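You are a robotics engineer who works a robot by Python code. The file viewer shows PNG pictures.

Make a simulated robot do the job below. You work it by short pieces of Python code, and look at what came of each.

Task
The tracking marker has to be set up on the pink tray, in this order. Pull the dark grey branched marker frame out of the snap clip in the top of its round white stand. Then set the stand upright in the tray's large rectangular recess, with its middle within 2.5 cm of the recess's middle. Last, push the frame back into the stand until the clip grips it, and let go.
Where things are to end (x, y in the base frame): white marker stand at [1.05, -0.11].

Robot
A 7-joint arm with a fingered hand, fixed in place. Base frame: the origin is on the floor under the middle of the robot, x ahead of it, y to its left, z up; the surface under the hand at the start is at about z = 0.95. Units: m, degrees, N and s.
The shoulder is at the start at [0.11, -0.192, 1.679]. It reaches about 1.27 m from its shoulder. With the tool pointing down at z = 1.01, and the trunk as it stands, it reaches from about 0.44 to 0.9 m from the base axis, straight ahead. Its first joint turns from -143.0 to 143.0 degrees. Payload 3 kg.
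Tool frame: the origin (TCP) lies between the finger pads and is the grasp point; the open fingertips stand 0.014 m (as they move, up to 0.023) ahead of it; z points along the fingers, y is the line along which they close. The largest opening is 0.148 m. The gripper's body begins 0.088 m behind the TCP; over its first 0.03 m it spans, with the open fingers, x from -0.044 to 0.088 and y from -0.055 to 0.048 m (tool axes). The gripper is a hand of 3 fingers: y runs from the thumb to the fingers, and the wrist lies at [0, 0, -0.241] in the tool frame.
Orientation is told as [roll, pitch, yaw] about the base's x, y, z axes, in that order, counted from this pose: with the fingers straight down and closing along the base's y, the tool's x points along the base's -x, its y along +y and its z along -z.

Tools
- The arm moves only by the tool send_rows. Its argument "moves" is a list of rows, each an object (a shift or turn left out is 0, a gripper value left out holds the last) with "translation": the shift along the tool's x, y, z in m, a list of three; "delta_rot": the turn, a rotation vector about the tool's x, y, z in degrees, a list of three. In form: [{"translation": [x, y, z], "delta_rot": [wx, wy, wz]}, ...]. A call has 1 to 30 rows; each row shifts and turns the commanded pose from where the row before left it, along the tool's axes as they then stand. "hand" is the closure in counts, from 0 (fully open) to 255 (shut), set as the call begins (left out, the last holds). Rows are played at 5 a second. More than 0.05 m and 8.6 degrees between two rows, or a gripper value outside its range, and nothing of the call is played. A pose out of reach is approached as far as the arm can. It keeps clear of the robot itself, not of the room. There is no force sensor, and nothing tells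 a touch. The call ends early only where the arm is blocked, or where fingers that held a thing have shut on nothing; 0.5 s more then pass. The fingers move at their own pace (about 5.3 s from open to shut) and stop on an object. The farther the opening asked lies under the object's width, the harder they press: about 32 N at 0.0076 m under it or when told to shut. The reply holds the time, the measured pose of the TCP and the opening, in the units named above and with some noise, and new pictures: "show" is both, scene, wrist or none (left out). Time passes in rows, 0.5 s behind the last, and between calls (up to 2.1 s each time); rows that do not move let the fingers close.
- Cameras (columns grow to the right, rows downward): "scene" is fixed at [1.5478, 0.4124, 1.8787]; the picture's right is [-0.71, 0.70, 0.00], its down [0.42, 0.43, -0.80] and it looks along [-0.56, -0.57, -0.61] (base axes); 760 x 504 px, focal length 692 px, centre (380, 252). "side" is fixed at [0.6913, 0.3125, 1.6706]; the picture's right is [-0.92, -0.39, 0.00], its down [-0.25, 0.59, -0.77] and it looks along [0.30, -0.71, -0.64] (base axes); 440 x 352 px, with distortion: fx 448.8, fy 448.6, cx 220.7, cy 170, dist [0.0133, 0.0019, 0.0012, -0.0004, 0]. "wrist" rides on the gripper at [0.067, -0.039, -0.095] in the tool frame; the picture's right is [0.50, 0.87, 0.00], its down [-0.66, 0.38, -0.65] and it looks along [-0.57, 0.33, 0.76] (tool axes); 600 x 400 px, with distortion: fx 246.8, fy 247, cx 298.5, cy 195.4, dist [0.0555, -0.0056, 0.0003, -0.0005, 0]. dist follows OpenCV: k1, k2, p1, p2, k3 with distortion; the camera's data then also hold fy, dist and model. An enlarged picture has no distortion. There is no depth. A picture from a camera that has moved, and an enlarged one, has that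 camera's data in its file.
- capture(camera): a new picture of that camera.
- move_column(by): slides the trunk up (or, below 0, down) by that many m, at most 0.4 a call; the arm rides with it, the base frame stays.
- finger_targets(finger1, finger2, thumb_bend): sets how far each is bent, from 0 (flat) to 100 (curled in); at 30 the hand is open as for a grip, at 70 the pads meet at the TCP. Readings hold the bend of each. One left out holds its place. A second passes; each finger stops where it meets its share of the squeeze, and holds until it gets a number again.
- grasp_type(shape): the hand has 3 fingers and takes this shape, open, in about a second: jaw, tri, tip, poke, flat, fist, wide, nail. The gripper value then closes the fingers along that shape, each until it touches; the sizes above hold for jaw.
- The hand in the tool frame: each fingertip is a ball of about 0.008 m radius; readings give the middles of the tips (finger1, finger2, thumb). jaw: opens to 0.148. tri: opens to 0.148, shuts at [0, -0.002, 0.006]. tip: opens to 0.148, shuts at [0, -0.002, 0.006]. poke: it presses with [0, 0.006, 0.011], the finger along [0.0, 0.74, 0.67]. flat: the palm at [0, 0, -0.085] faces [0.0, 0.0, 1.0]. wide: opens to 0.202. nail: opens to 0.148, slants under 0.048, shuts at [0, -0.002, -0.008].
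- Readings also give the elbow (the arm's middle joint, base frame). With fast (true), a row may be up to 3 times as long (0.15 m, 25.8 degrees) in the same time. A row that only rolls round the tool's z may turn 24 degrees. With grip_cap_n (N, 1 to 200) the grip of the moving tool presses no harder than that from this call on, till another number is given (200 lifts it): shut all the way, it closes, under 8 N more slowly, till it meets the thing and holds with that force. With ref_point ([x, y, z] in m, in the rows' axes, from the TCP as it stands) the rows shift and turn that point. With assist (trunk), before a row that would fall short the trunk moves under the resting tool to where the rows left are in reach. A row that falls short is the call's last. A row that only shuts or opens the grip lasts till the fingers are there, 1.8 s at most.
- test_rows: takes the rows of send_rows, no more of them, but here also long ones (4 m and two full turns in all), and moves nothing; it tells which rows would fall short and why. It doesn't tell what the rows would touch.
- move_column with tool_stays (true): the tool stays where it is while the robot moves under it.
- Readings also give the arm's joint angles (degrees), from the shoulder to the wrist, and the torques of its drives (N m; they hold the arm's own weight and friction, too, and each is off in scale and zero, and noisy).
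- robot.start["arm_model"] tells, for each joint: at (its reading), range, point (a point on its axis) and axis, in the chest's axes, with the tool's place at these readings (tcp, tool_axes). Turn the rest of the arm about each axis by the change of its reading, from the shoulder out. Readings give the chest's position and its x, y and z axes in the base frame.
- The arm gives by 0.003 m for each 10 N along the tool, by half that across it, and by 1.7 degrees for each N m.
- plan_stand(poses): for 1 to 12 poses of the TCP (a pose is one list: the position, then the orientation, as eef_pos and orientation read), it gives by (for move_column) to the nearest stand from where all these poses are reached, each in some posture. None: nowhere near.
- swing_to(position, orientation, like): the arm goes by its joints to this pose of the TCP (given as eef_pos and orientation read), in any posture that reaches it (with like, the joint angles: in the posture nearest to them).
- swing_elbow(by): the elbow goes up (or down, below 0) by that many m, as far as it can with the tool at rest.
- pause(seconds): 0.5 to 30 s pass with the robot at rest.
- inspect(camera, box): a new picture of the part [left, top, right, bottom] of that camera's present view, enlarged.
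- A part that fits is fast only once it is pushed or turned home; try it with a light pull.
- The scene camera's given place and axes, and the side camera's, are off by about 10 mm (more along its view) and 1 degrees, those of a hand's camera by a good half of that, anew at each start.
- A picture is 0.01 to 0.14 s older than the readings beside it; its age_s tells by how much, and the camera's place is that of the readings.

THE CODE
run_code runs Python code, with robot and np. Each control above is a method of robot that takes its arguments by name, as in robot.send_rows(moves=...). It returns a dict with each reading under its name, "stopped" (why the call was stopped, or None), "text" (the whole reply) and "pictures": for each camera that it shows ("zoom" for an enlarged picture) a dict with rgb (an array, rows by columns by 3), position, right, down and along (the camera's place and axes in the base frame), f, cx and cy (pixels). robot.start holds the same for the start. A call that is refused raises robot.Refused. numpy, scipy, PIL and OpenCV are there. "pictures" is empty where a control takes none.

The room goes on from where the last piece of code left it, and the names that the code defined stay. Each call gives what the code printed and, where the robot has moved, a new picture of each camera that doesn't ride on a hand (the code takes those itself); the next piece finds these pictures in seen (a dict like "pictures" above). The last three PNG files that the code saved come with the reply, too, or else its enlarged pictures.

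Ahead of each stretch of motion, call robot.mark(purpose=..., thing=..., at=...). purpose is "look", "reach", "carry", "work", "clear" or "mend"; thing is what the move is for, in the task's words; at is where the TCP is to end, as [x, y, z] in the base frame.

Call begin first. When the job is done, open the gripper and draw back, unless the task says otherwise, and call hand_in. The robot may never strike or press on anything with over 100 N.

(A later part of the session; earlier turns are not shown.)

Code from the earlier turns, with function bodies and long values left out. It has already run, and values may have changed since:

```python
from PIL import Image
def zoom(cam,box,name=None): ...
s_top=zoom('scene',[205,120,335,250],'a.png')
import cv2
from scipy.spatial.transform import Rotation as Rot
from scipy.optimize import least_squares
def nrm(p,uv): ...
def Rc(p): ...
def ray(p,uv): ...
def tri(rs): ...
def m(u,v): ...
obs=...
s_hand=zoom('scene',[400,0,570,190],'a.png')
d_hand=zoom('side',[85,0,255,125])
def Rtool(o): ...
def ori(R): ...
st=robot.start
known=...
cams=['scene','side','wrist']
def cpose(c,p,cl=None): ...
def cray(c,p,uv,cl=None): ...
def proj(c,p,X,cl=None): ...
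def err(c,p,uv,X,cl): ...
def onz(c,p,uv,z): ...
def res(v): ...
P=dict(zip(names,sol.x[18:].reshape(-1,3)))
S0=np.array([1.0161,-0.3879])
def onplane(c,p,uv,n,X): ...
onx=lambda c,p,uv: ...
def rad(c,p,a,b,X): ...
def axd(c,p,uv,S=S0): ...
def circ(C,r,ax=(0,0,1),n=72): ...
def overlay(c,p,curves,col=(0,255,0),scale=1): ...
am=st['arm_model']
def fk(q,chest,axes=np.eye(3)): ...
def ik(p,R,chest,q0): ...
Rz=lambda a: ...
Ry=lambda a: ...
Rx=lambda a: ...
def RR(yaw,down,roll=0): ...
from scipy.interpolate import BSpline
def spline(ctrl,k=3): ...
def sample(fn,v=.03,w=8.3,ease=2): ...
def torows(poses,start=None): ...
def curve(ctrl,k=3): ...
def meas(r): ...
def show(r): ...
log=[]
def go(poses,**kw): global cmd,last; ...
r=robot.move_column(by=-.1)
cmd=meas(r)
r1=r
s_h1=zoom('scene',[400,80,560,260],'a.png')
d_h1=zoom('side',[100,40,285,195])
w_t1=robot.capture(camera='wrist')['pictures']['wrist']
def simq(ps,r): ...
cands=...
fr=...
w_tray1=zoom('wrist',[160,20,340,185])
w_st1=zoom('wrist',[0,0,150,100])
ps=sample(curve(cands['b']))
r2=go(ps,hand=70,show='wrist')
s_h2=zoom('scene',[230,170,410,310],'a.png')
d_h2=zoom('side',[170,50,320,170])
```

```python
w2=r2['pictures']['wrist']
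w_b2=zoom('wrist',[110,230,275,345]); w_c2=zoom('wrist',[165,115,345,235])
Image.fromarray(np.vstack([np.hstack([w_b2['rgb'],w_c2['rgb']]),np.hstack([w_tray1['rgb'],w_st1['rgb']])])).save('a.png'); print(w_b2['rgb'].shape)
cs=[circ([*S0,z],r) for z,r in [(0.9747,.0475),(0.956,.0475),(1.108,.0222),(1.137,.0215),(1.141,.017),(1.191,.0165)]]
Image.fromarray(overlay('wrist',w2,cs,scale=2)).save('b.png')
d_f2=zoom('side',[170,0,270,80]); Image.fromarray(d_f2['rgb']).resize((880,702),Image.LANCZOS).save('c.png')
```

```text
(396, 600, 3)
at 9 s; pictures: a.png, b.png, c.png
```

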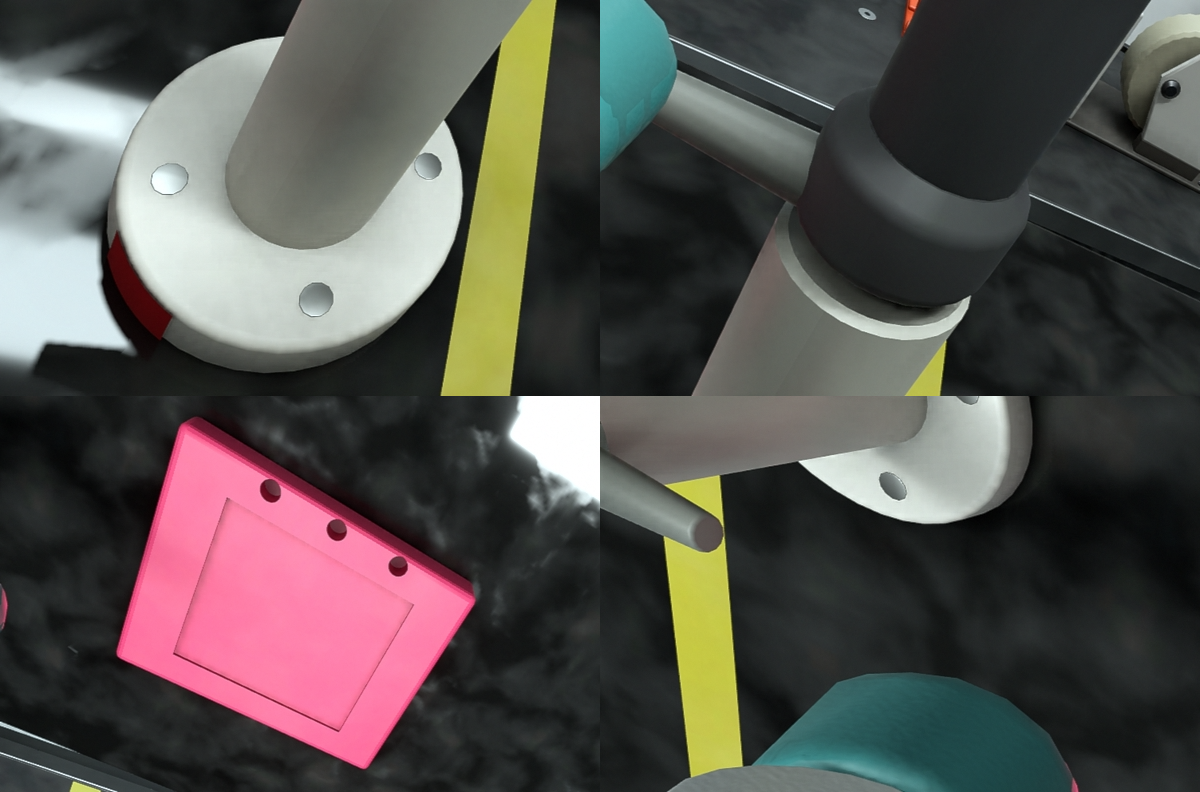

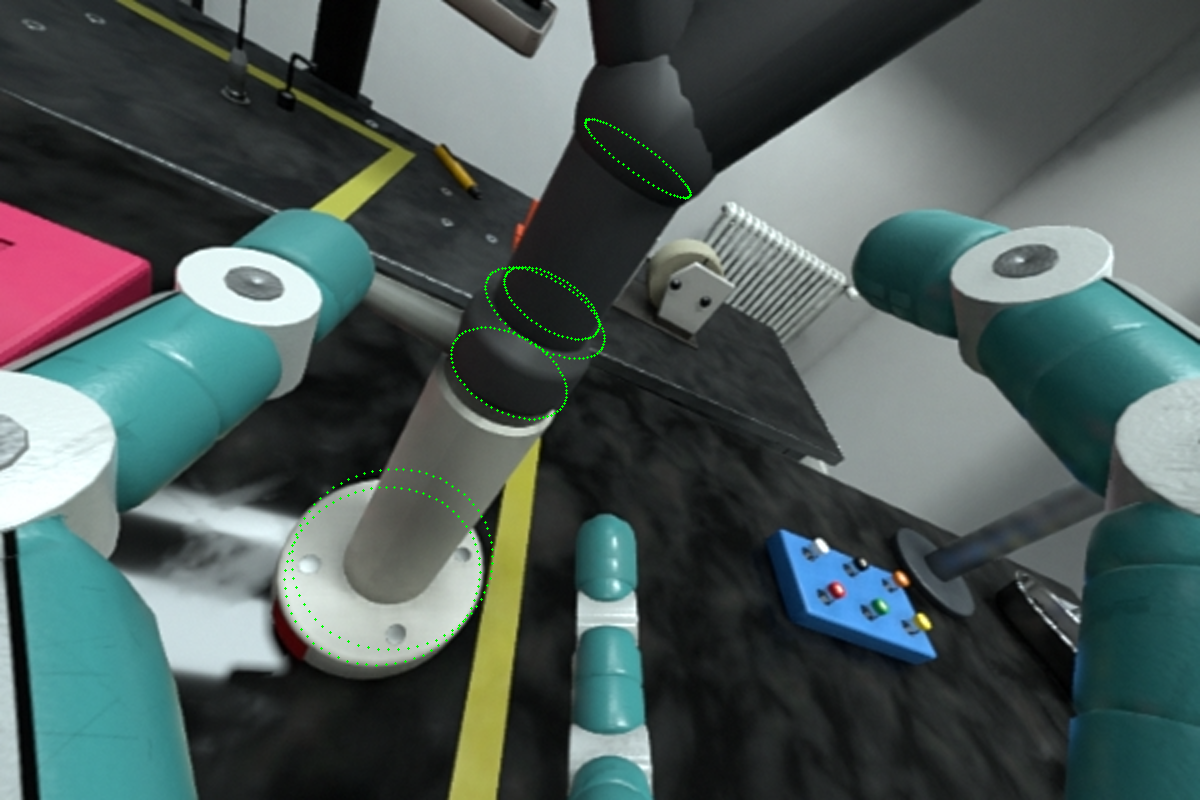

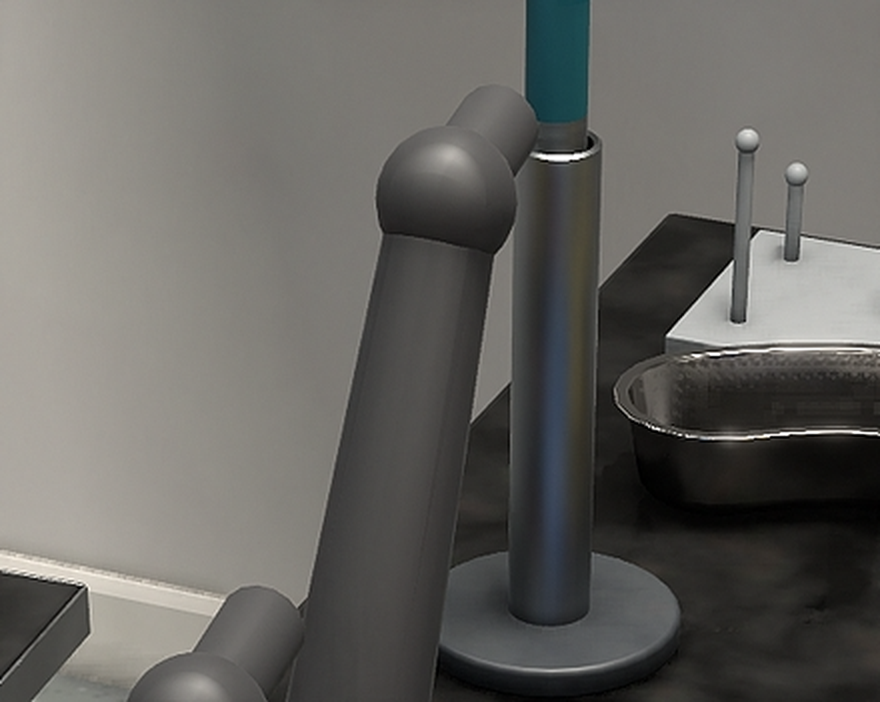

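```python
h=lambda u,v:((u+.5)/2-.5,(v+.5)/2-.5)
obs['by'].append(('wrist',w_b2,(169.5,179))); obs['bmx'].append(('wrist',w_b2,(316,299.5))); obs['bmy'].append(('wrist',w_b2,(427,166)))
for k,uv in dict(A=(227,497),B=(414,605),C=(339,731),D=(174,654),h1=(270.5,490),h2=(337,529.5),h3=(398,566)).items(): obs[k].append(('wrist',w_tray1,(uv[0],uv[1]-396)))
obs['bx'].append(('wrist',w_st1,(292.5,90))); obs['pin'].append(('wrist',w_st1,(107.5,138)))
obs['ball1']=[('scene',s_top,(282,99)),('side',d_f2,h(446,195))]
obs['hub'].append(('wrist',w2,h(650,129)))
# screws: (cam,pic,uv,reading,finger,side,joint,state)
scr=[('scene',s_h2,(429.5,258),r2,2,1,0,1),('side',d_h2,h(359.5,505.5),r2,2,1,0,1),('wrist',w2,h(253.5,283),r2,2,1,0,1),
('scene',s_h2,(297,87),r2,0,-1,0,1),('side',d_h2,h(456.5,224),r2,0,-1,0,1),('wrist',w2,h(1025,260),r2,0,-1,0,1),
('scene',s_h2,(490,231.5),r2,2,1,1,1),('side',d_h2,h(449,537),r2,2,1,1,1),('scene',s_h2,(353,63),r2,0,-1,1,1),('side',d_h2,h(551,248),r2,0,-1,1,1),
('scene',s_h2,(320,295),r2,1,1,0,1),('scene',s_h2,(371,266),r2,1,1,1,1),
('scene',s_h1,(226,266.5),r1,2,-1,0,0),('scene',s_h1,(245,222),r1,2,-1,1,0),('scene',s_h1,(513,307),r1,0,1,0,0),('scene',s_h1,(498.5,255),r1,0,1,1,0),
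('side',d_h1,h(126,445),r1,1,-1,0,0),('side',d_h1,h(154.5,340.5),r1,1,-1,1,0),('side',d_h1,h(575,565.5),r1,0,1,0,0),('side',d_h1,h(543,437),r1,0,1,1,0),
('scene',s_hand,(225,296),st,2,-1,0,0),('scene',s_hand,(245,245),st,2,-1,1,0),('scene',s_hand,(515.5,330.5),st,0,1,0,0),('scene',s_hand,(501.5,272),st,0,1,1,0),
('side',d_hand,h(126,342),st,1,-1,0,0),('side',d_hand,h(160.5,186),st,1,-1,1,0),('side',d_hand,h(711,464),st,0,1,0,0),('side',d_hand,h(670,282),st,0,1,1,0),
('wrist',w_t1,(59,113),r1,2,1,0,0),('wrist',w_t1,(561.5,116),r1,0,-1,0,0)]
names=list(obs); X0=[P.get(k,np.array([1.016,-.457,1.335])) for k in names]; nP=len(names)
def screw(r,f,s,par):
    t=np.array(r['fingertips'][f]); a=np.radians([30,150,270][f]); e=np.array([np.cos(a),np.sin(a),0]); l=np.array([-np.sin(a),np.cos(a),0])
    p,R=meas(r); return p+R@(t+par[0]*e+s*par[1]*l+[0,0,par[2]])
def res(v):
    cl={c:v[6*i:6*i+6] for i,c in enumerate(cams)}; P=dict(zip(names,v[18:18+3*nP].reshape(-1,3))); sp=v[18+3*nP:].reshape(2,2,3); r=[]
    for c in cams:
        s=.55 if c=='wrist' else 1
        r+=list(cl[c]/(s*np.array([.006,.006,.012,.011,.011,.011])))
    for k in names:
        for c,p,uv in obs[k]: r+=list(err(c,p,uv,P[k],cl)/(.0015 if k=='hub' else (.0008 if c=='wrist' else .0004)))
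    for c,p,uv,X,s in known: r+=list(err(c,p,uv,X,cl)/s)
    for c,p,uv,rd,f,s,j,stt in scr: r+=list(err(c,p,uv,screw(rd,f,s,sp[stt,j]),cl)/.0007)
    zs=np.array([P[k][2] for k in ['A','B','C','D','h1','h2','h3']]); r+=list((zs-zs.mean())/.0004)
    B=np.array([P[k] for k in ['bx','by','bmx','bmy']]); r+=list((B[:,2]-B[:,2].mean())/.0003)
    r+=list((B[0]+B[2]-B[1]-B[3])/.0006); r+=list((B.mean(0)-P['hub'])[:2]/.002)
    r+=list((np.mean([P[k] for k in 'ABCD'],0)[:2]-[1.05,-.11])/.004)
    return np.array(r)
sol=least_squares(res,np.r_[np.zeros(18),np.ravel(X0),np.tile([0,.009,-.03],4)],x_scale=.01)
print(sol.cost,len(sol.fun))
cal={c:sol.x[6*i:6*i+6] for i,c in enumerate(cams)}; P=dict(zip(names,sol.x[18:18+3*nP].reshape(-1,3))); sp=sol.x[18+3*nP:].reshape(2,2,3)
for c in cams: print(c,cal[c][:3],np.degrees(cal[c][3:]))
sd=np.sqrt(np.diag(np.linalg.inv(sol.jac.T@sol.jac)))[18:].reshape(-1,3)
for k,s in zip(names,sd): print(k,P[k],s,[np.round(np.linalg.norm(err(c,p,uv,P[k],cal))*1000,1).item() for c,p,uv in obs[k]])
print(sp); print([np.round(np.linalg.norm(err(c,p,uv,screw(rd,f,s,sp[stt,j]),cal))*1000,1).item() for c,p,uv,rd,f,s,j,stt in scr])
print('recess',np.mean([P[k] for k in 'ABCD'],0),'stand',np.mean([P[k] for k in ['bx','by','bmx','bmy']],0))
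```

```text
87.81180718541431 206
scene [-0.0052 -0.0047  0.0131] [-0.4315 -0.3623  0.1522]
side [-0.001  -0.004  -0.0008] [-0.7951 -0.0397  0.0601]
wrist [-0.0052 -0.0079  0.013 ] [-0.1264  0.2786 -0.0013]
A [ 0.9872 -0.1768  0.9873] [0.0005 0.0005 0.0009] [0.3, 0.2, 0.8, 0.7]
B [ 0.9874 -0.038   0.9879] [0.0006 0.0006 0.0009] [0.5, 0.4, 1.0, 1.8]
C [ 1.1126 -0.0375  0.9873] [0.0007 0.0006 0.0009] [0.2, 0.1, 1.3, 0.7]
D [ 1.1124 -0.1767  0.9872] [0.0007 0.0005 0.0009] [0.3, 0.5, 1.4, 1.2]
h1 [ 0.9694 -0.1545  0.9875] [0.0005 0.0005 0.0009] [0.2, 0.2, 1.1, 1.0]
h2 [ 0.9695 -0.1075  0.9875] [0.0005 0.0005 0.0009] [0.2, 0.2, 1.3, 1.2]
h3 [ 0.9694 -0.0606  0.9877] [0.0005 0.0005 0.0009] [0.2, 0.1, 0.9, 1.3]
bx [ 1.0495 -0.3729  0.9707] [0.0007 0.0005 0.0007] [0.1, 0.1, 1.4, 1.4]
by [ 1.0032 -0.3515  0.9708] [0.0006 0.0005 0.0007] [0.2, 0.2, 0.9]
ball2 [ 1.0161 -0.3264  1.2693] [0.0006 0.0007 0.0006] [0.2, 0.2]
pin [ 1.0157 -0.3318  1.1195] [0.0006 0.0005 0.0007] [0.2, 0.4, 1.1, 1.7]
hub [ 1.0157 -0.3852  1.1994] [0.0012 0.001  0.001 ] [1.8, 1.6, 1.1]
bmy [ 1.0279 -0.4189  0.9706] [0.0007 0.0006 0.0007] [0.3, 0.8]
bmx [ 0.9816 -0.3973  0.9707] [0.0007 0.0006 0.0007] [0.2, 0.7]
ball1 [ 1.016  -0.4578  1.3314] [0.0008 0.0009 0.0006] [0.3, 0.3]
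[[[-0.0039  0.0078 -0.0237]
  [-0.0155  0.0083 -0.0556]]

 [[ 0.0073  0.0106 -0.0204]
  [ 0.0068  0.0087 -0.0546]]]
[1.1, 1.8, 1.5, 1.6, 0.5, 2.2, 2.5, 1.6, 1.6, 1.6, 1.5, 1.3, 1.2, 0.6, 1.1, 0.8, 0.7, 0.8, 0.6, 0.4, 0.8, 0.6, 0.8, 0.5, 0.4, 0.7, 0.6, 0.7, 1.9, 0.9]
recess [ 1.0499 -0.1073  0.9875] stand [ 1.0156 -0.3852  0.9707]
at 9 s; pictures: none, as the robot has not moved
```

```python
rds=[st,r1,r2]
def ridx(p): return int(np.argmin([np.linalg.norm(meas(r)[0]+meas(r)[1]@[.067,-.039,-.095]-p['position']) for r in rds]))
def true2rep(X,i,pe):  # true world point -> reported frame of reading i
    p=meas(rds[i])[0]; return p+Rot.from_rotvec(pe[i,3:]).inv().apply(X-p-pe[i,:3])
def rep2true(X,i,pe):
    p=meas(rds[i])[0]; return p+pe[i,:3]+Rot.from_rotvec(pe[i,3:]).apply(X-p)
for k in names:
    for c,p,uv in obs[k]:
        if c=='wrist': p['ri']=ridx(p)
def res(v,verb=False):
    cl={c:v[6*i:6*i+6] for i,c in enumerate(cams)}; P=dict(zip(names,v[18:18+3*nP].reshape(-1,3))); sp=v[18+3*nP:30+3*nP].reshape(2,2,3); pe=v[30+3*nP:].reshape(3,6); r=[]
    r+=list((pe/[.001,.001,.001,.005,.005,.005]).ravel())
    for c in cams:
        s=.55 if c=='wrist' else 1
        r+=list(cl[c]/(s*np.array([.006,.006,.012,.011,.011,.011])))
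    for k in names:
        for c,p,uv in obs[k]: r+=list(err(c,p,uv,true2rep(P[k],p['ri'],pe) if c=='wrist' else P[k],cl)/(.0015 if k=='hub' else .0004))
    for c,p,uv,X,s in known: r+=list(err(c,p,uv,rep2true(X,0,pe),cl)/s)
    for c,p,uv,rd,f,s,j,stt in scr:
        X=screw(rd,f,s,sp[stt,j]); i=[a is rd for a in rds].index(True)
        e=err(c,p,uv,X if c=='wrist' else rep2true(X,i,pe),cl); r+=list(e/.0007)
        if verb: print(c,i,f,j,(e*1000).round(1))
    zs=np.array([P[k][2] for k in ['A','B','C','D','h1','h2','h3']]); r+=list((zs-zs.mean())/.0004)
    B=np.array([P[k] for k in ['bx','by','bmx','bmy']]); r+=list((B[:,2]-B[:,2].mean())/.0003)
    r+=list((B[0]+B[2]-B[1]-B[3])/.0006); r+=list((B.mean(0)-P['hub'])[:2]/.002)
    r+=list((np.mean([P[k] for k in 'ABCD'],0)[:2]-[1.05,-.11])/.004)
    return np.array(r)
sol=least_squares(res,np.r_[sol.x[:30+3*nP],np.zeros(18)],x_scale=.01)
print(sol.cost,len(sol.fun)); res(sol.x,True)
cal={c:sol.x[6*i:6*i+6] for i,c in enumerate(cams)}; P=dict(zip(names,sol.x[18:18+3*nP].reshape(-1,3))); sp=sol.x[18+3*nP:30+3*nP].reshape(2,2,3); pe=sol.x[30+3*nP:].reshape(3,6)
for c in cams: print(c,cal[c][:3],np.degrees(cal[c][3:]))
print(pe[:,:3],np.degrees(pe[:,3:])); print(sp)
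for k in names: print(k,P[k])
Sb=np.mean([P[k] for k in ['bx','by','bmx','bmy']],0)
print('recess',np.mean([P[k] for k in 'ABCD'],0),'stand',Sb,true2rep(Sb+[0,0,.18],2,pe))
```

```text
68.73823959137222 224
scene 2 2 0 [0.9 0.6]
side 2 2 0 [-1.8  0.3]
wrist 2 2 0 [ 1.3 -0.7]
scene 2 0 0 [ 1.4 -0.3]
side 2 0 0 [0.2 0.6]
wrist 2 0 0 [0.5 2. ]
scene 2 2 1 [-2.5  0.1]
side 2 2 1 [ 1.1 -0.8]
scene 2 0 1 [ 0.  -1.6]
side 2 0 1 [ 1.2 -0.5]
scene 2 1 0 [0.  1.4]
scene 2 1 1 [-0.9  0. ]
scene 1 2 0 [0.1 0.7]
scene 1 2 1 [-0.3 -0.1]
scene 1 0 0 [-0.8  0.1]
scene 1 0 1 [-0.5  0.1]
side 1 1 0 [0.  0.4]
side 1 1 1 [0.2 0.6]
side 1 0 0 [ 0.3 -0.4]
side 1 0 1 [ 0.3 -0.1]
scene 0 2 0 [ 0.6 -0. ]
scene 0 2 1 [-0.  -0.4]
scene 0 0 0 [-0.1 -0.6]
scene 0 0 1 [ 0.2 -0.1]
side 0 1 0 [-0.4 -0.1]
side 0 1 1 [-0.1  0.3]
side 0 0 0 [ 0.1 -0.3]
side 0 0 1 [ 0.  -0.5]
wrist 1 2 0 [-1.6 -0.8]
wrist 1 0 0 [-1.  -0.7]
scene [-0.0014 -0.0051  0.0168] [-0.4418 -0.5677  0.2721]
side [-0.0012 -0.0026  0.0016] [-0.6645 -0.0149 -0.0177]
wrist [-0.0055 -0.0072  0.0137] [ 0.22    0.3727 -0.0367]
[[ 0.0001  0.0003 -0.0003]
 [-0.0004 -0.      0.0002]
 [ 0.0003 -0.0002  0.    ]] [[-0.0423 -0.3235 -0.0103]
 [-0.2095 -0.1697 -0.0675]
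 [-0.357   0.2327 -0.0361]]
[[[-0.0042  0.0077 -0.0233]
  [-0.0158  0.0084 -0.055 ]]

 [[ 0.007   0.0108 -0.0207]
  [ 0.0068  0.009  -0.0548]]]
A [ 0.9872 -0.1782  0.9874]
B [ 0.9873 -0.0394  0.988 ]
C [ 1.1117 -0.0389  0.9873]
D [ 1.112  -0.178   0.9874]
h1 [ 0.9692 -0.1558  0.9875]
h2 [ 0.9692 -0.1089  0.9875]
h3 [ 0.9693 -0.0621  0.9877]
bx [ 1.0494 -0.3741  0.9712]
by [ 1.0033 -0.3526  0.9713]
ball2 [ 1.0158 -0.3259  1.2697]
pin [ 1.0155 -0.332   1.1202]
hub [ 1.0155 -0.3854  1.1995]
bmy [ 1.028  -0.42    0.9712]
bmx [ 0.9819 -0.3985  0.9712]
ball1 [ 1.0157 -0.4567  1.3319]
recess [ 1.0495 -0.1086  0.9875] stand [ 1.0156 -0.3863  0.9712] [ 1.0153 -0.3861  1.1515]
at 9 s; pictures: none, as the robot has not moved
```

```python
S0=np.array([1.0155,-.3861])
def line(p1,R1=None,v=.02,w=8,ease=1,start=None):
    p0,Ra=start or cmd; R1=Ra if R1 is None else R1; rv=Rot.from_matrix(Ra.T@R1).as_rotvec(); p1=np.array(p1,float)
    return sample(lambda t:(p0+(p1-p0)*t,Ra@Rot.from_rotvec(rv*t).as_matrix()),v,w,ease)
r3=go(line([1.0125,-.4003,1.151],v=.018))
r4=go([cmd],hand=255,show='wrist')
Image.fromarray(r4['pictures']['wrist']['rgb']).resize((1200,800),Image.LANCZOS).save('c.png')
s_h4=zoom('scene',[220,190,370,310],'a.png'); d_h4=zoom('side',[170,70,290,166]); Image.fromarray(d_h4['rgb']).resize((880,702),Image.LANCZOS).save('b.png')
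```

```text
t 10.6 stopped None pos [ 1.0121 -0.3983  1.1512] dpos [-0.0004  0.002   0.0002] drot [-0.2   0.01 -0.  ]
 gap 0.1066 bend [41.0, 41.0, 42.0] tips [[0.053, 0.0302, 0.0058], [-0.0529, 0.0294, 0.0061], [-0.0001, -0.0608, 0.0059]]
 q [56.9, 9.2, -28.1, 14.6, 29.0, -10.6, 15.0] tau [-1.24, 12.71, -9.66, 2.93, 1.04, 0.08, 0.23] chest [0.0026, -0.0032, 1.4941]
t 16.4 stopped None pos [ 1.0119 -0.3986  1.1512] dpos [-0.0006  0.0017  0.0002] drot [-0.2   0.03  0.  ]
 gap 0.0331 bend [71.0, 71.0, 56.0] tips [[0.0069, 0.0082, 0.0024], [-0.0042, 0.007, 0.003], [0.0004, -0.0342, 0.0062]]
 q [56.9, 9.2, -28.1, 14.7, 28.8, -10.7, 15.0] tau [-1.8, 16.66, -10.87, 4.44, 1.28, 1.14, 0.13] chest [0.0034, -0.0032, 1.4953]
at 16 s; pictures: scene, side, c.png, a.png, b.png
```

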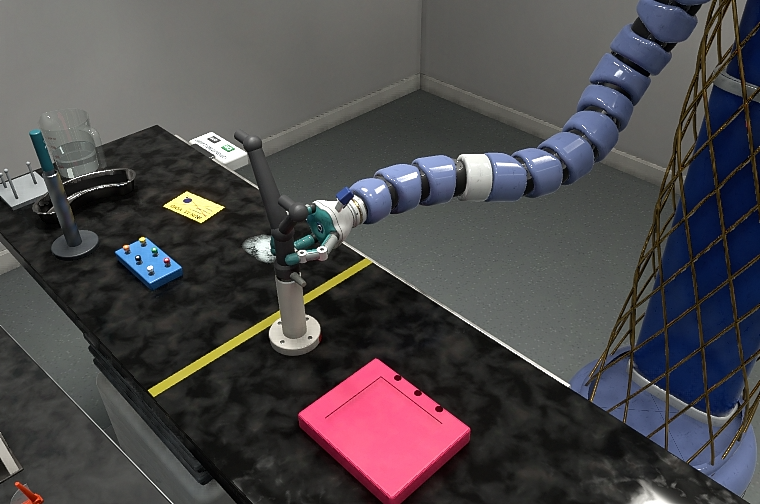

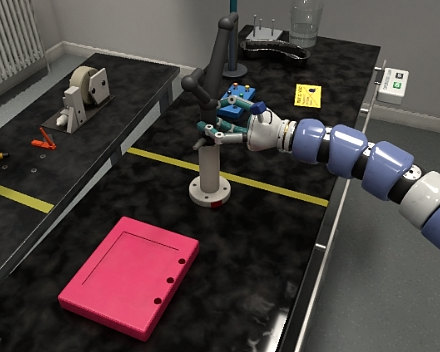

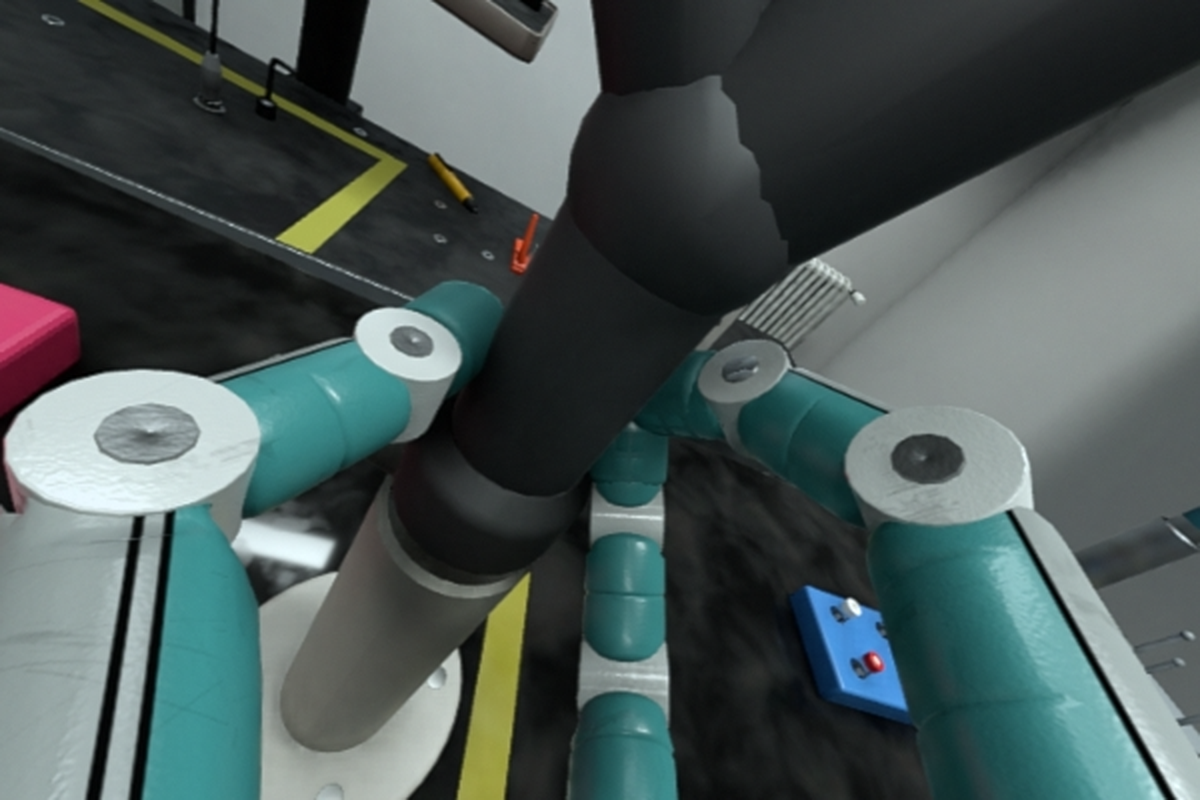

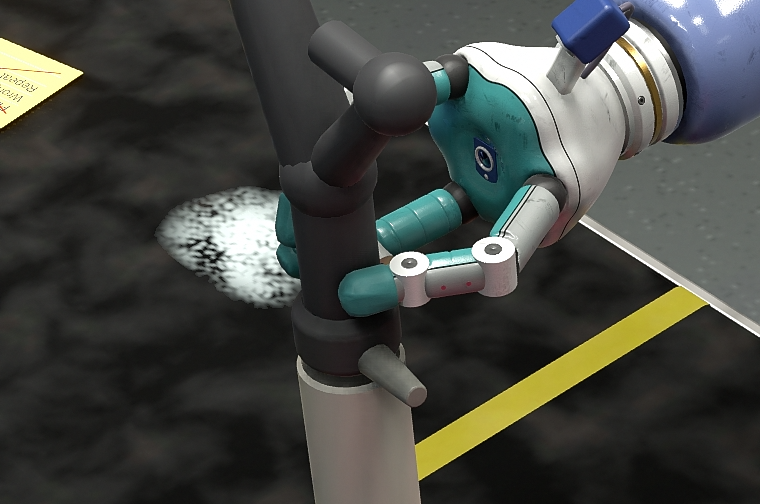

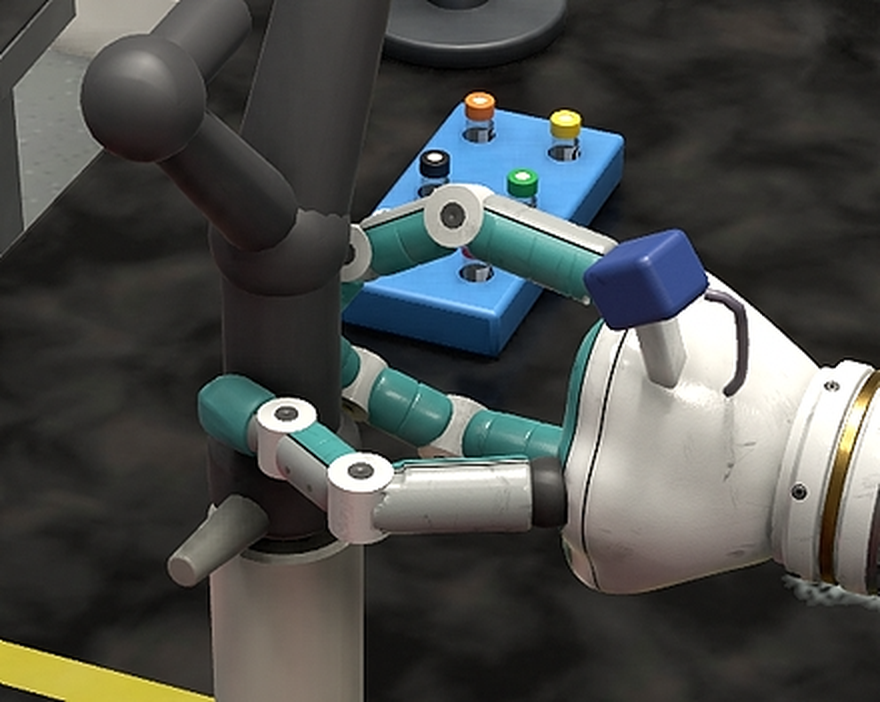

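```python
s_t4=zoom('scene',[205,120,335,250]); s_b4=zoom('scene',[230,265,350,365]); d_t4=zoom('side',[160,0,285,100]); d_b4=zoom('side',[160,130,260,210])
Image.fromarray(np.vstack([s_t4['rgb'],s_b4['rgb']])).save('a.png')
Image.fromarray(np.hstack([d_t4['rgb'],d_b4['rgb']])).resize((1760,702),Image.LANCZOS).save('b.png')
w=robot.capture(camera='wrist'); print(w['text'])
```

```text
taken
at 16 s; pictures: a.png, b.png
```

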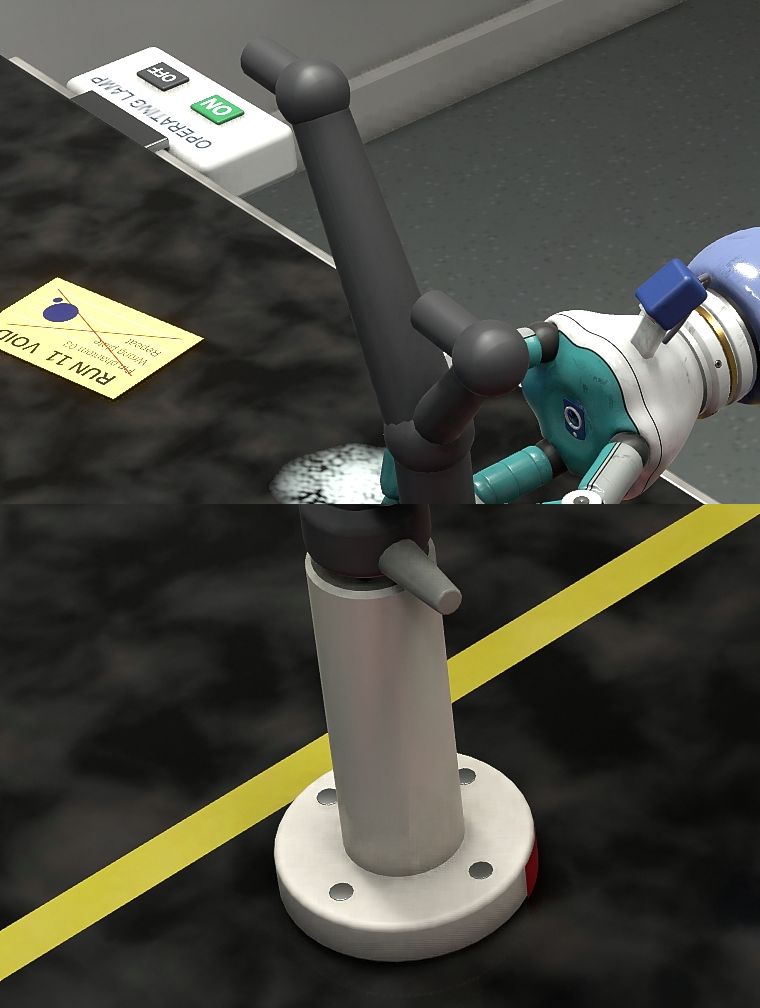

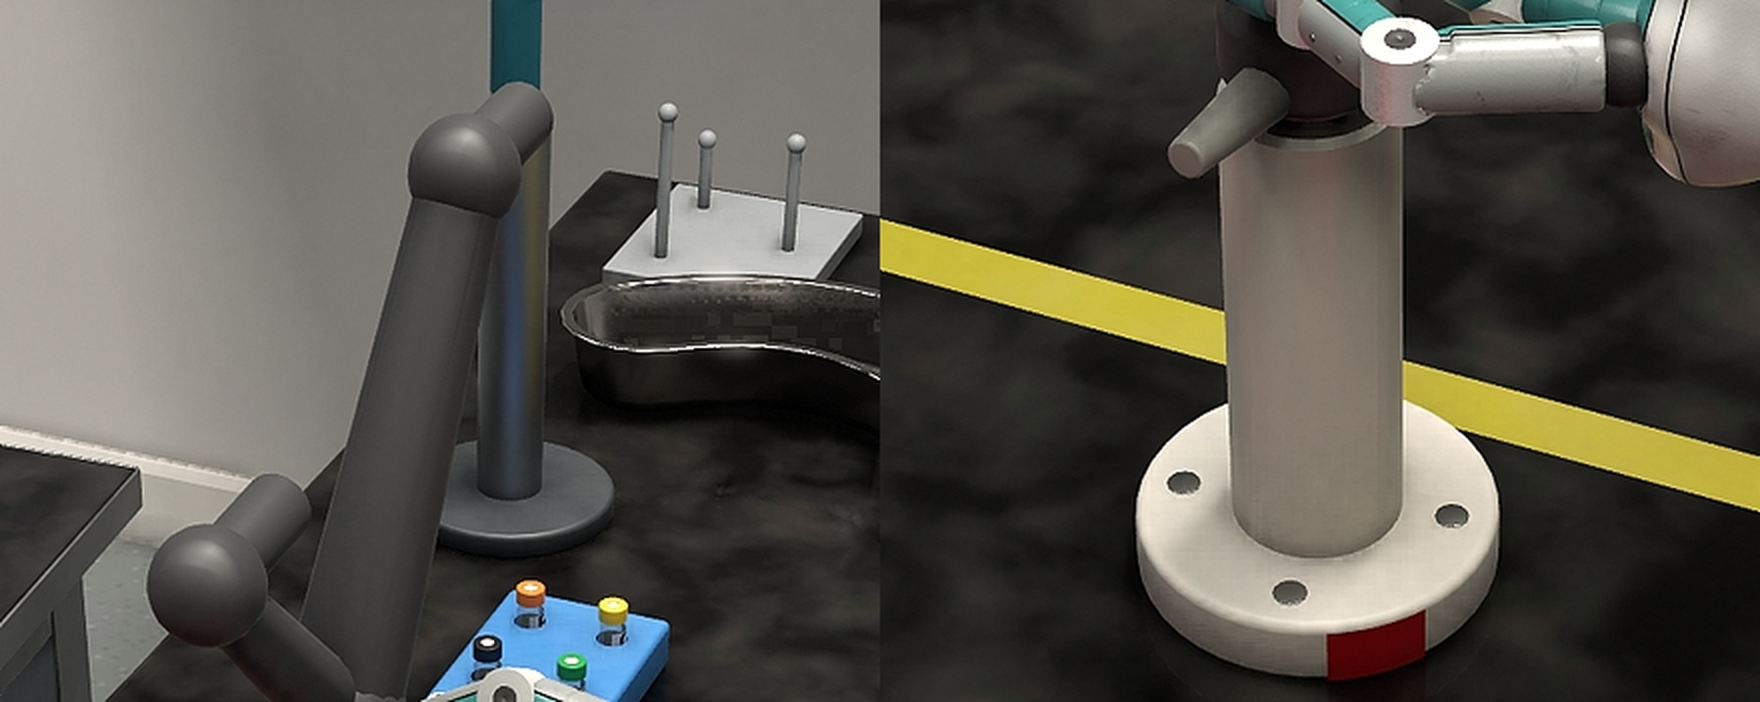

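```python
def T2(ps,us,pd,ud):
    X,e=tri([cray('scene',ps,us),cray('side',pd,ud)]); return X,round(e[0]*1000,2)
Q={}
for k,a in dict(ball1=(s_t4,(313,92),d_t4,h(464.5,169)),ball2=(s_t4,(490.5,357.5),d_t4,h(207,584)),pin=(s_b4,(450.5,97),d_b4,h(1184.5-880,159)),bx=(s_b4,(341,387.5),d_b4,h(1183.5-880,482)),by=(s_b4,(481,366),d_b4,h(1290-880,592)),bmx=(s_b4,(464.5,272),d_b4,h(1451.5-880,516))).items():
    Q[k],e=T2(*a); print(k,Q[k],e,Q[k]-P[k])
print((Q['bx']+Q['bmx'])/2)
def kabsch(A,B):
    A=np.array(A);B=np.array(B); R=Rot.align_vectors(B-B.mean(0),A-A.mean(0))[0]; return R,B.mean(0)-R.apply(A.mean(0))
O=np.array([1.0156,-.3863,1.105])  # frame origin: axis at the tube's top when home
F={k:P[k]-O for k in ['ball1','ball2','pin']}
Rf,tf=kabsch([F[k] for k in F],[Q[k] for k in F]); print(Rf.as_euler('zyx',degrees=True),tf,Rf.as_matrix()[:,2])
```

```text
ball1 [ 1.0032 -0.4526  1.3318] 0.21 [-0.0126  0.0041 -0.0001]
ball2 [ 1.0201 -0.3227  1.2701] 0.08 [0.0044 0.0033 0.0004]
pin [ 1.019  -0.3289  1.1201] 0.02 [ 0.0035  0.0031 -0.    ]
bx [ 1.0473 -0.3749  0.9714] 0.04 [-0.0021 -0.0008  0.0002]
by [ 1.0042 -0.3477  0.9714] 0.01 [0.0009 0.005  0.0001]
bmx [ 0.977  -0.3903  0.9714] 0.12 [-0.0049  0.0082  0.0002]
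[ 1.0121 -0.3826  0.9714]
[-7.4394  0.0232  0.0251] [ 1.0121 -0.3826  1.1051] [ 0.0004 -0.0004  1.    ]
at 16 s; pictures: none, as the robot has not moved
```

```python
robot.mark(purpose='work',thing='dark grey branched marker frame',at=[1.0125,-.4,1.24])
r5=go(line(cmd[0]+[0,0,.018],v=.005),show='wrist')
Image.fromarray(r5['pictures']['wrist']['rgb']).resize((1200,800),Image.LANCZOS).save('c.png')
s_b5=zoom('scene',[230,240,350,365],'a.png'); d_b5=zoom('side',[160,110,260,210]); Image.fromarray(d_b5['rgb']).resize((880,702),Image.LANCZOS).save('b.png')
```

```text
t 17.9 stopped None pos [ 1.0099 -0.3998  1.1703] dpos [-0.0026  0.0005  0.0013] drot [-0.4  -0.04 -0.2 ]
 gap 0.0277 bend [73.0, 73.0, 59.0] tips [[0.0061, 0.0018, -0.0005], [-0.0029, 0.0009, 0.0018], [-0.0002, -0.0233, 0.0018]]
 q [57.2, 9.1, -29.2, 15.3, 24.4, -11.3, 17.8] tau [-2.65, 21.29, -14.2, 9.2, 1.97, 1.66, 0.21] chest [0.0037, -0.0033, 1.4953]
at 18 s; pictures: scene, side, c.png, a.png, b.png
```

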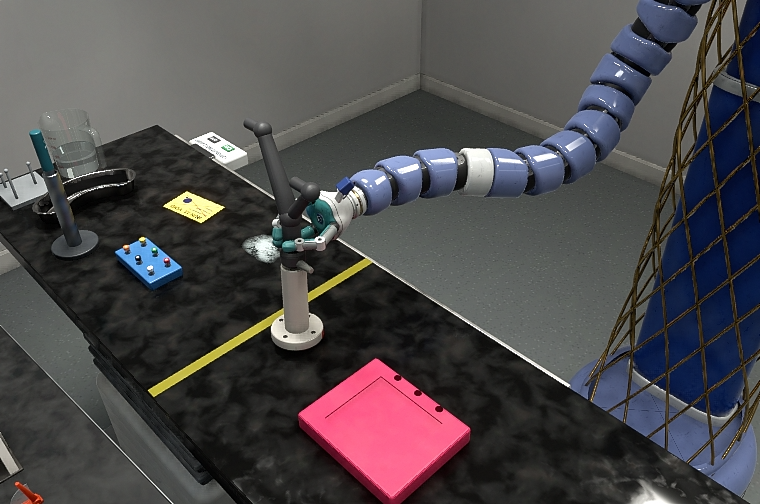

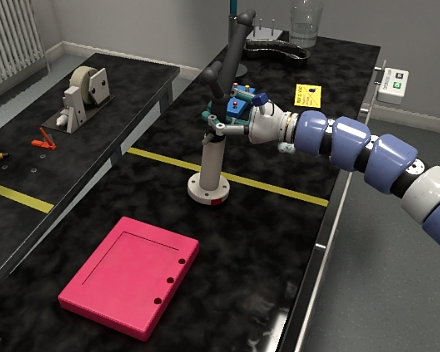

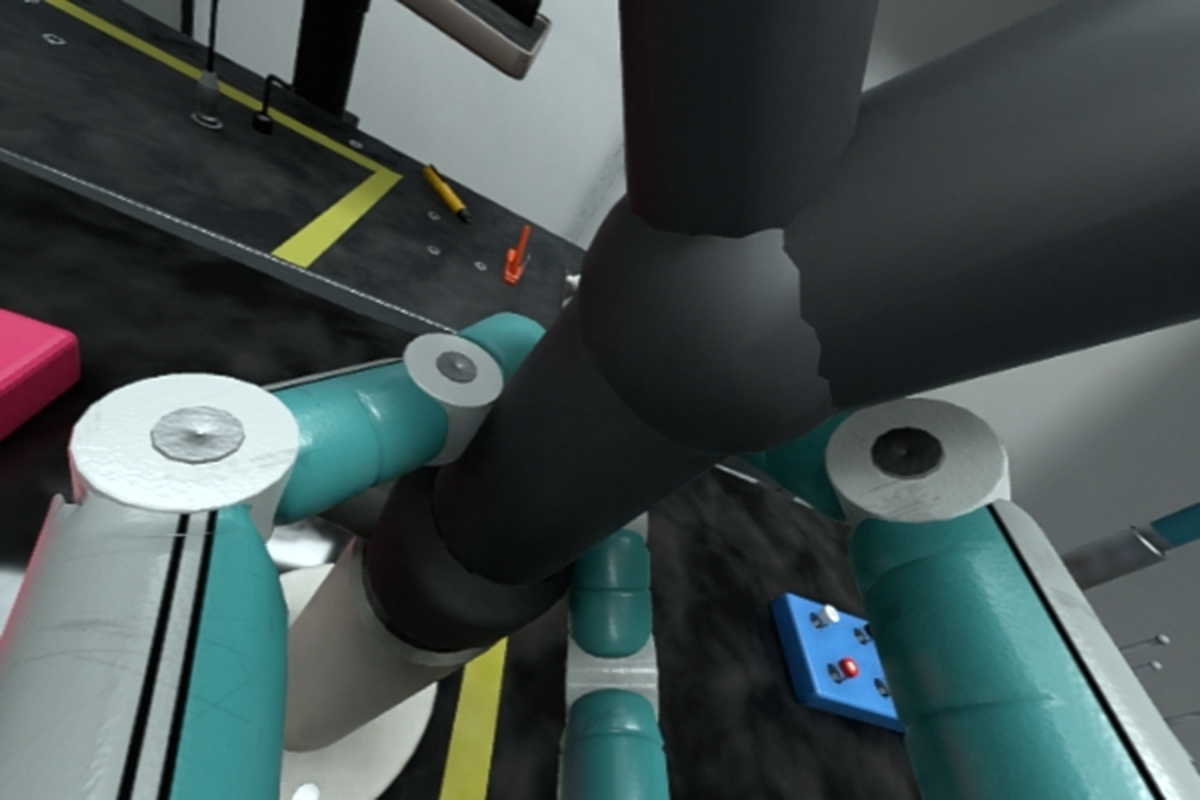

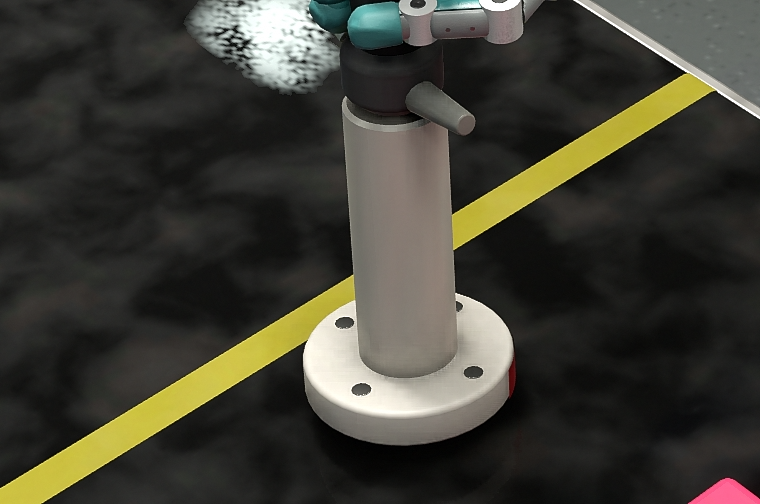

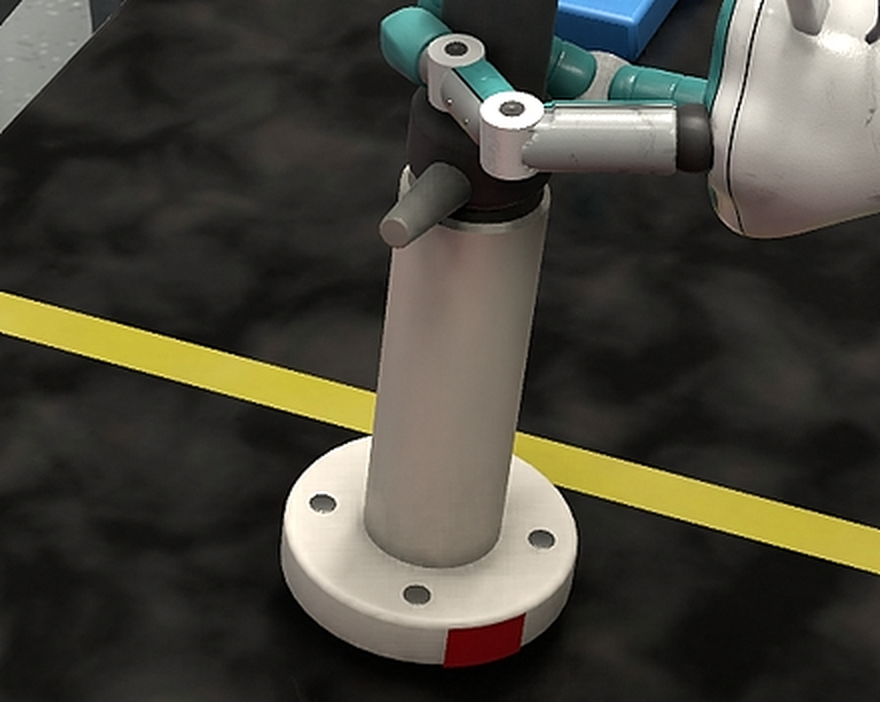

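```python
s_t5=zoom('scene',[215,105,345,235]); d_t5=zoom('side',[170,0,295,100]); s_m5=zoom('scene',[235,220,355,300]); d_m5=zoom('side',[175,105,255,169])
Image.fromarray(np.vstack([s_t5['rgb'],s_m5['rgb']])).save('a.png')
Image.fromarray(np.hstack([d_t5['rgb'],d_m5['rgb']])).resize((1760,702),Image.LANCZOS).save('b.png')
def jac(r):
    q=np.array(r['joint angles']); ch=np.array(r['chest position']); J=[]
    wq=np.linalg.norm(am['axis'],axis=1)
    p0,Ra,_=fk(q,ch)
    for i in range(7):
        d=np.zeros(7); d[i]=.01; p1,Rb,_=fk(q+d,ch); J.append(np.r_[p1-p0,Rot.from_matrix(Rb@Ra.T).as_rotvec()]/np.radians(.01)/wq[i])
    return np.array(J)
J=jac(r5); print(J[:,:3]); dt=np.array(r5['joint torques'])-r3['joint torques']; print(dt,dt/J[:,2])
dt=np.array(r4['joint torques'])-r3['joint torques']; print(dt,dt/J[:,2])
```

```text
[[-0.1047 -0.9022  0.0008]
 [ 0.1447 -0.2256  0.4526]
 [-0.0741 -0.42   -0.6034]
 [-0.0179 -0.3751  0.3093]
 [-0.0011  0.0831  0.2495]
 [-0.0005 -0.2284  0.0761]
 [ 0.      0.      0.    ]]
[-1.41  8.58 -4.54  6.27  0.93  1.58 -0.02] [ -1695.9102     18.958       7.5243     20.2731      3.727      20.7717 -29419.0163]
[-0.56  3.95 -1.21  1.51  0.24  1.06 -0.1 ] [   -673.553        8.7278       2.0054       4.8824       0.9618      13.9354 -147095.0813]
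at 18 s; pictures: a.png, b.png
```

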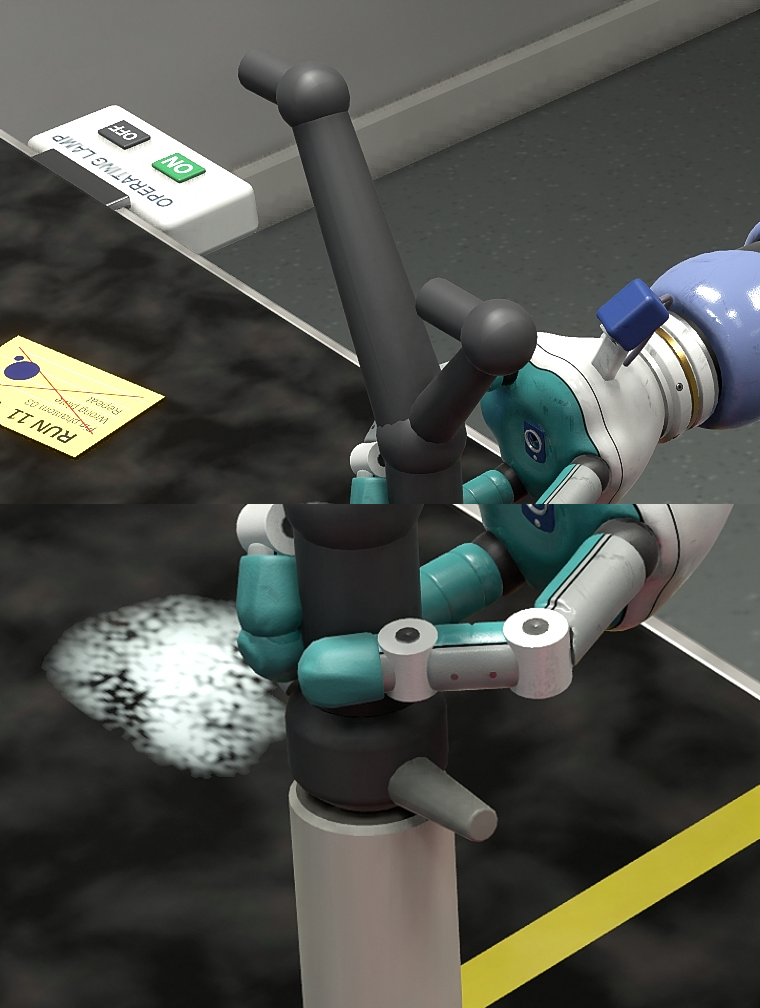

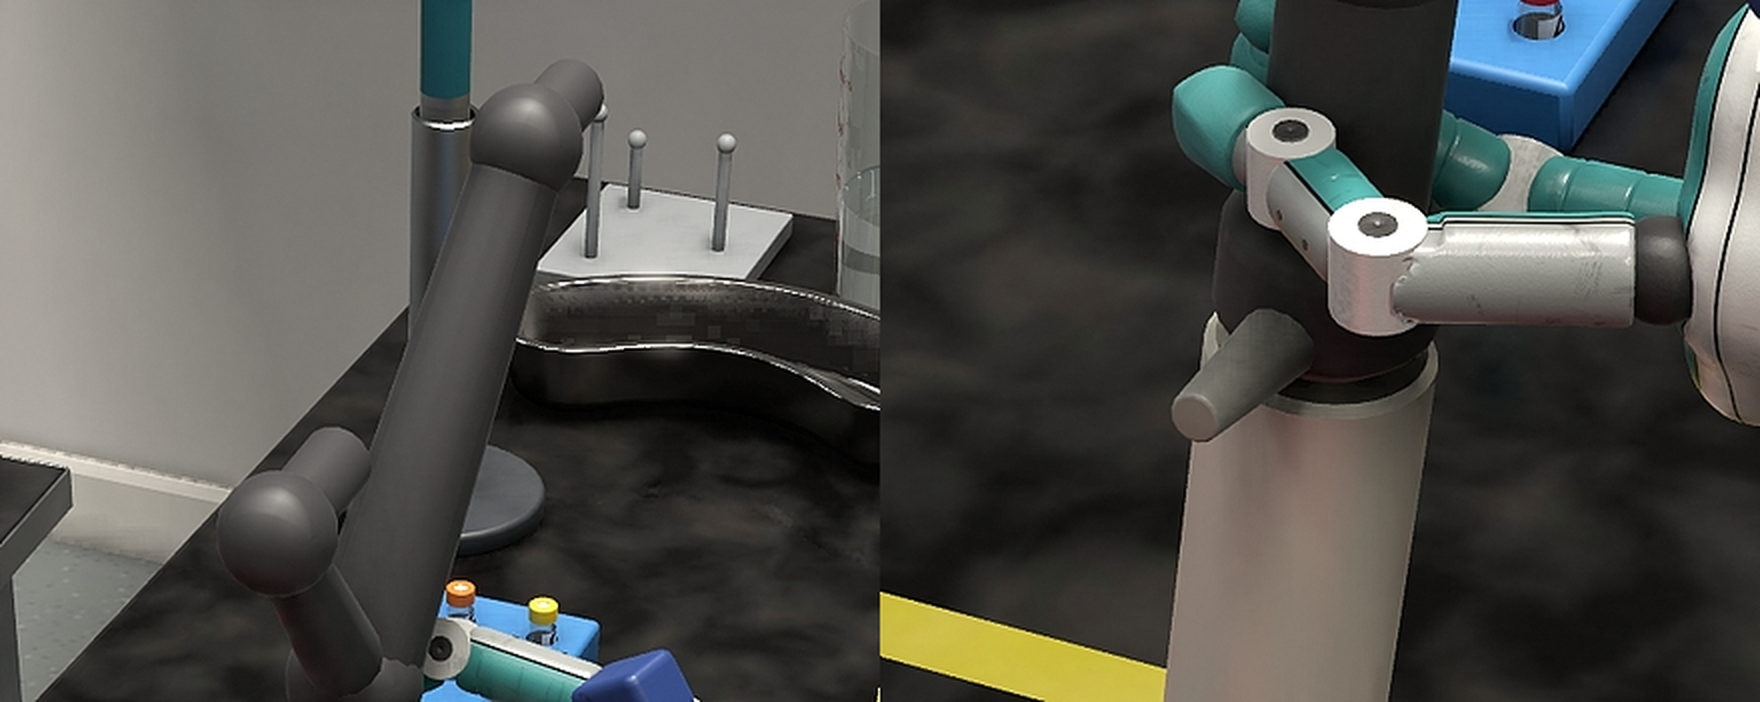

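```python
Q={}
for k,a in dict(ball1=(s_t5,(313,95),d_t5,h(526,139.5)),ball2=(s_t5,(498.5,337),d_t5,h(277,532)),pin=(s_m5,(484,320),d_m5,h(1194-880,417)),bx=(s_b5,(361,389),d_b5,h(322,502.5)),by=(s_b5,(473.5,372.5),d_b5,h(416.5,594.5)),bmx=(s_b5,(453.5,306),d_b5,h(541,539))).items():
    Q[k],e=T2(*a); print(k,Q[k],e,Q[k]-P[k])
Rf,tf=kabsch([F[k] for k in F],[Q[k] for k in F]); print(Rf.as_euler('zyx',degrees=True),tf,Rf.as_matrix()[:,2])
B=(Q['bx']+Q['bmx'])/2; print(B,Rf.inv().apply(B-tf),Sb-O)
Rs,ts=kabsch([P[k]-O for k in ['bx','by','bmx']],[Q[k] for k in ['bx','by','bmx']]); print(Rs.as_euler('zyx',degrees=True),ts)
p,R=meas(r5); print('axis pt in tool',R.T@(tf+Rf.apply([0,0,.047])-p))
```

```text
ball1 [ 0.9712 -0.4675  1.3396] 0.05 [-0.0445 -0.0108  0.0077]
ball2 [ 0.9857 -0.3334  1.2866] 0.18 [-0.03   -0.0075  0.0169]
pin [ 0.9997 -0.3307  1.1371] 0.05 [-0.0159  0.0013  0.017 ]
bx [ 1.0453 -0.3656  0.9902] 0.01 [-0.0041  0.0085  0.019 ]
by [ 1.0008 -0.3411  0.987 ] 0.03 [-0.0025  0.0115  0.0157]
bmx [ 0.9765 -0.3852  0.9823] 0.2 [-0.0054  0.0133  0.011 ]
[-3.7169 -5.5752  3.4064] [ 0.9977 -0.3839  1.1187] [-0.0972 -0.0591  0.9935]
[ 1.0109 -0.3754  0.9862] [ 0.0002  0.0006 -0.1334] [ 0.     -0.     -0.1338]
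[-3.6937 -5.8358  2.8482] [ 0.9973 -0.382   1.1192]
axis pt in tool [-0.0048 -0.0131 -0.0168]
at 18 s; pictures: none, as the robot has not moved
```

```python
ZT=.952
a=Rf.as_matrix()[:,2]+(tf-B)/np.linalg.norm(tf-B); a/=np.linalg.norm(a)
def upright(a):
    ax=np.cross(a,[0,0,1]); return Rot.from_rotvec(ax/np.linalg.norm(ax)*np.arcsin(np.linalg.norm(ax))).as_matrix()
dR=upright(a); Bn=np.array([1.010,-.380,.9713+.0025])
pn=Bn+dR@(cmd[0]-B); print(pn)
robot.mark(purpose='mend',thing='white marker stand',at=pn.tolist())
r6=go(line(pn,dR@cmd[1],v=.006,w=2),show='wrist')
s_b6=zoom('scene',[230,240,350,365],'a.png'); d_b6=zoom('side',[160,110,260,210]); Image.fromarray(d_b6['rgb']).resize((880,702),Image.LANCZOS).save('b.png')
s_t6=zoom('scene',[205,115,335,245]); d_t6=zoom('side',[160,0,285,100])
def side_by(ps,pd,name):
    a=ps['rgb']; b=cv2.resize(pd['rgb'],None,fx=2,fy=2,interpolation=cv2.INTER_CUBIC); im=np.zeros((b.shape[0],760+b.shape[1],3),np.uint8); im[:a.shape[0],:760]=a; im[:,760:]=b; Image.fromarray(im).save(name)
hs=lambda u,v:h(u-760,v)
side_by(s_t6,d_t6,'c.png')
```

```text
[ 1.0296 -0.3936  1.1567]
t 19.5 stopped None pos [ 1.0275 -0.3909  1.1593] dpos [-0.0021  0.0027  0.0026] drot [-0.12 -0.13  0.01]
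 gap 0.028 bend [73.0, 73.0, 59.0] tips [[0.0061, 0.0018, -0.0005], [-0.0029, 0.0009, 0.0018], [-0.0002, -0.0233, 0.0018]]
 q [53.9, 10.5, -27.7, 15.0, 14.2, -11.3, 28.0] tau [-1.67, 21.78, -12.72, 10.13, 1.7, 2.52, 0.21] chest [0.0031, -0.002, 1.4971]
at 20 s; pictures: scene, side, a.png, b.png, c.png
```

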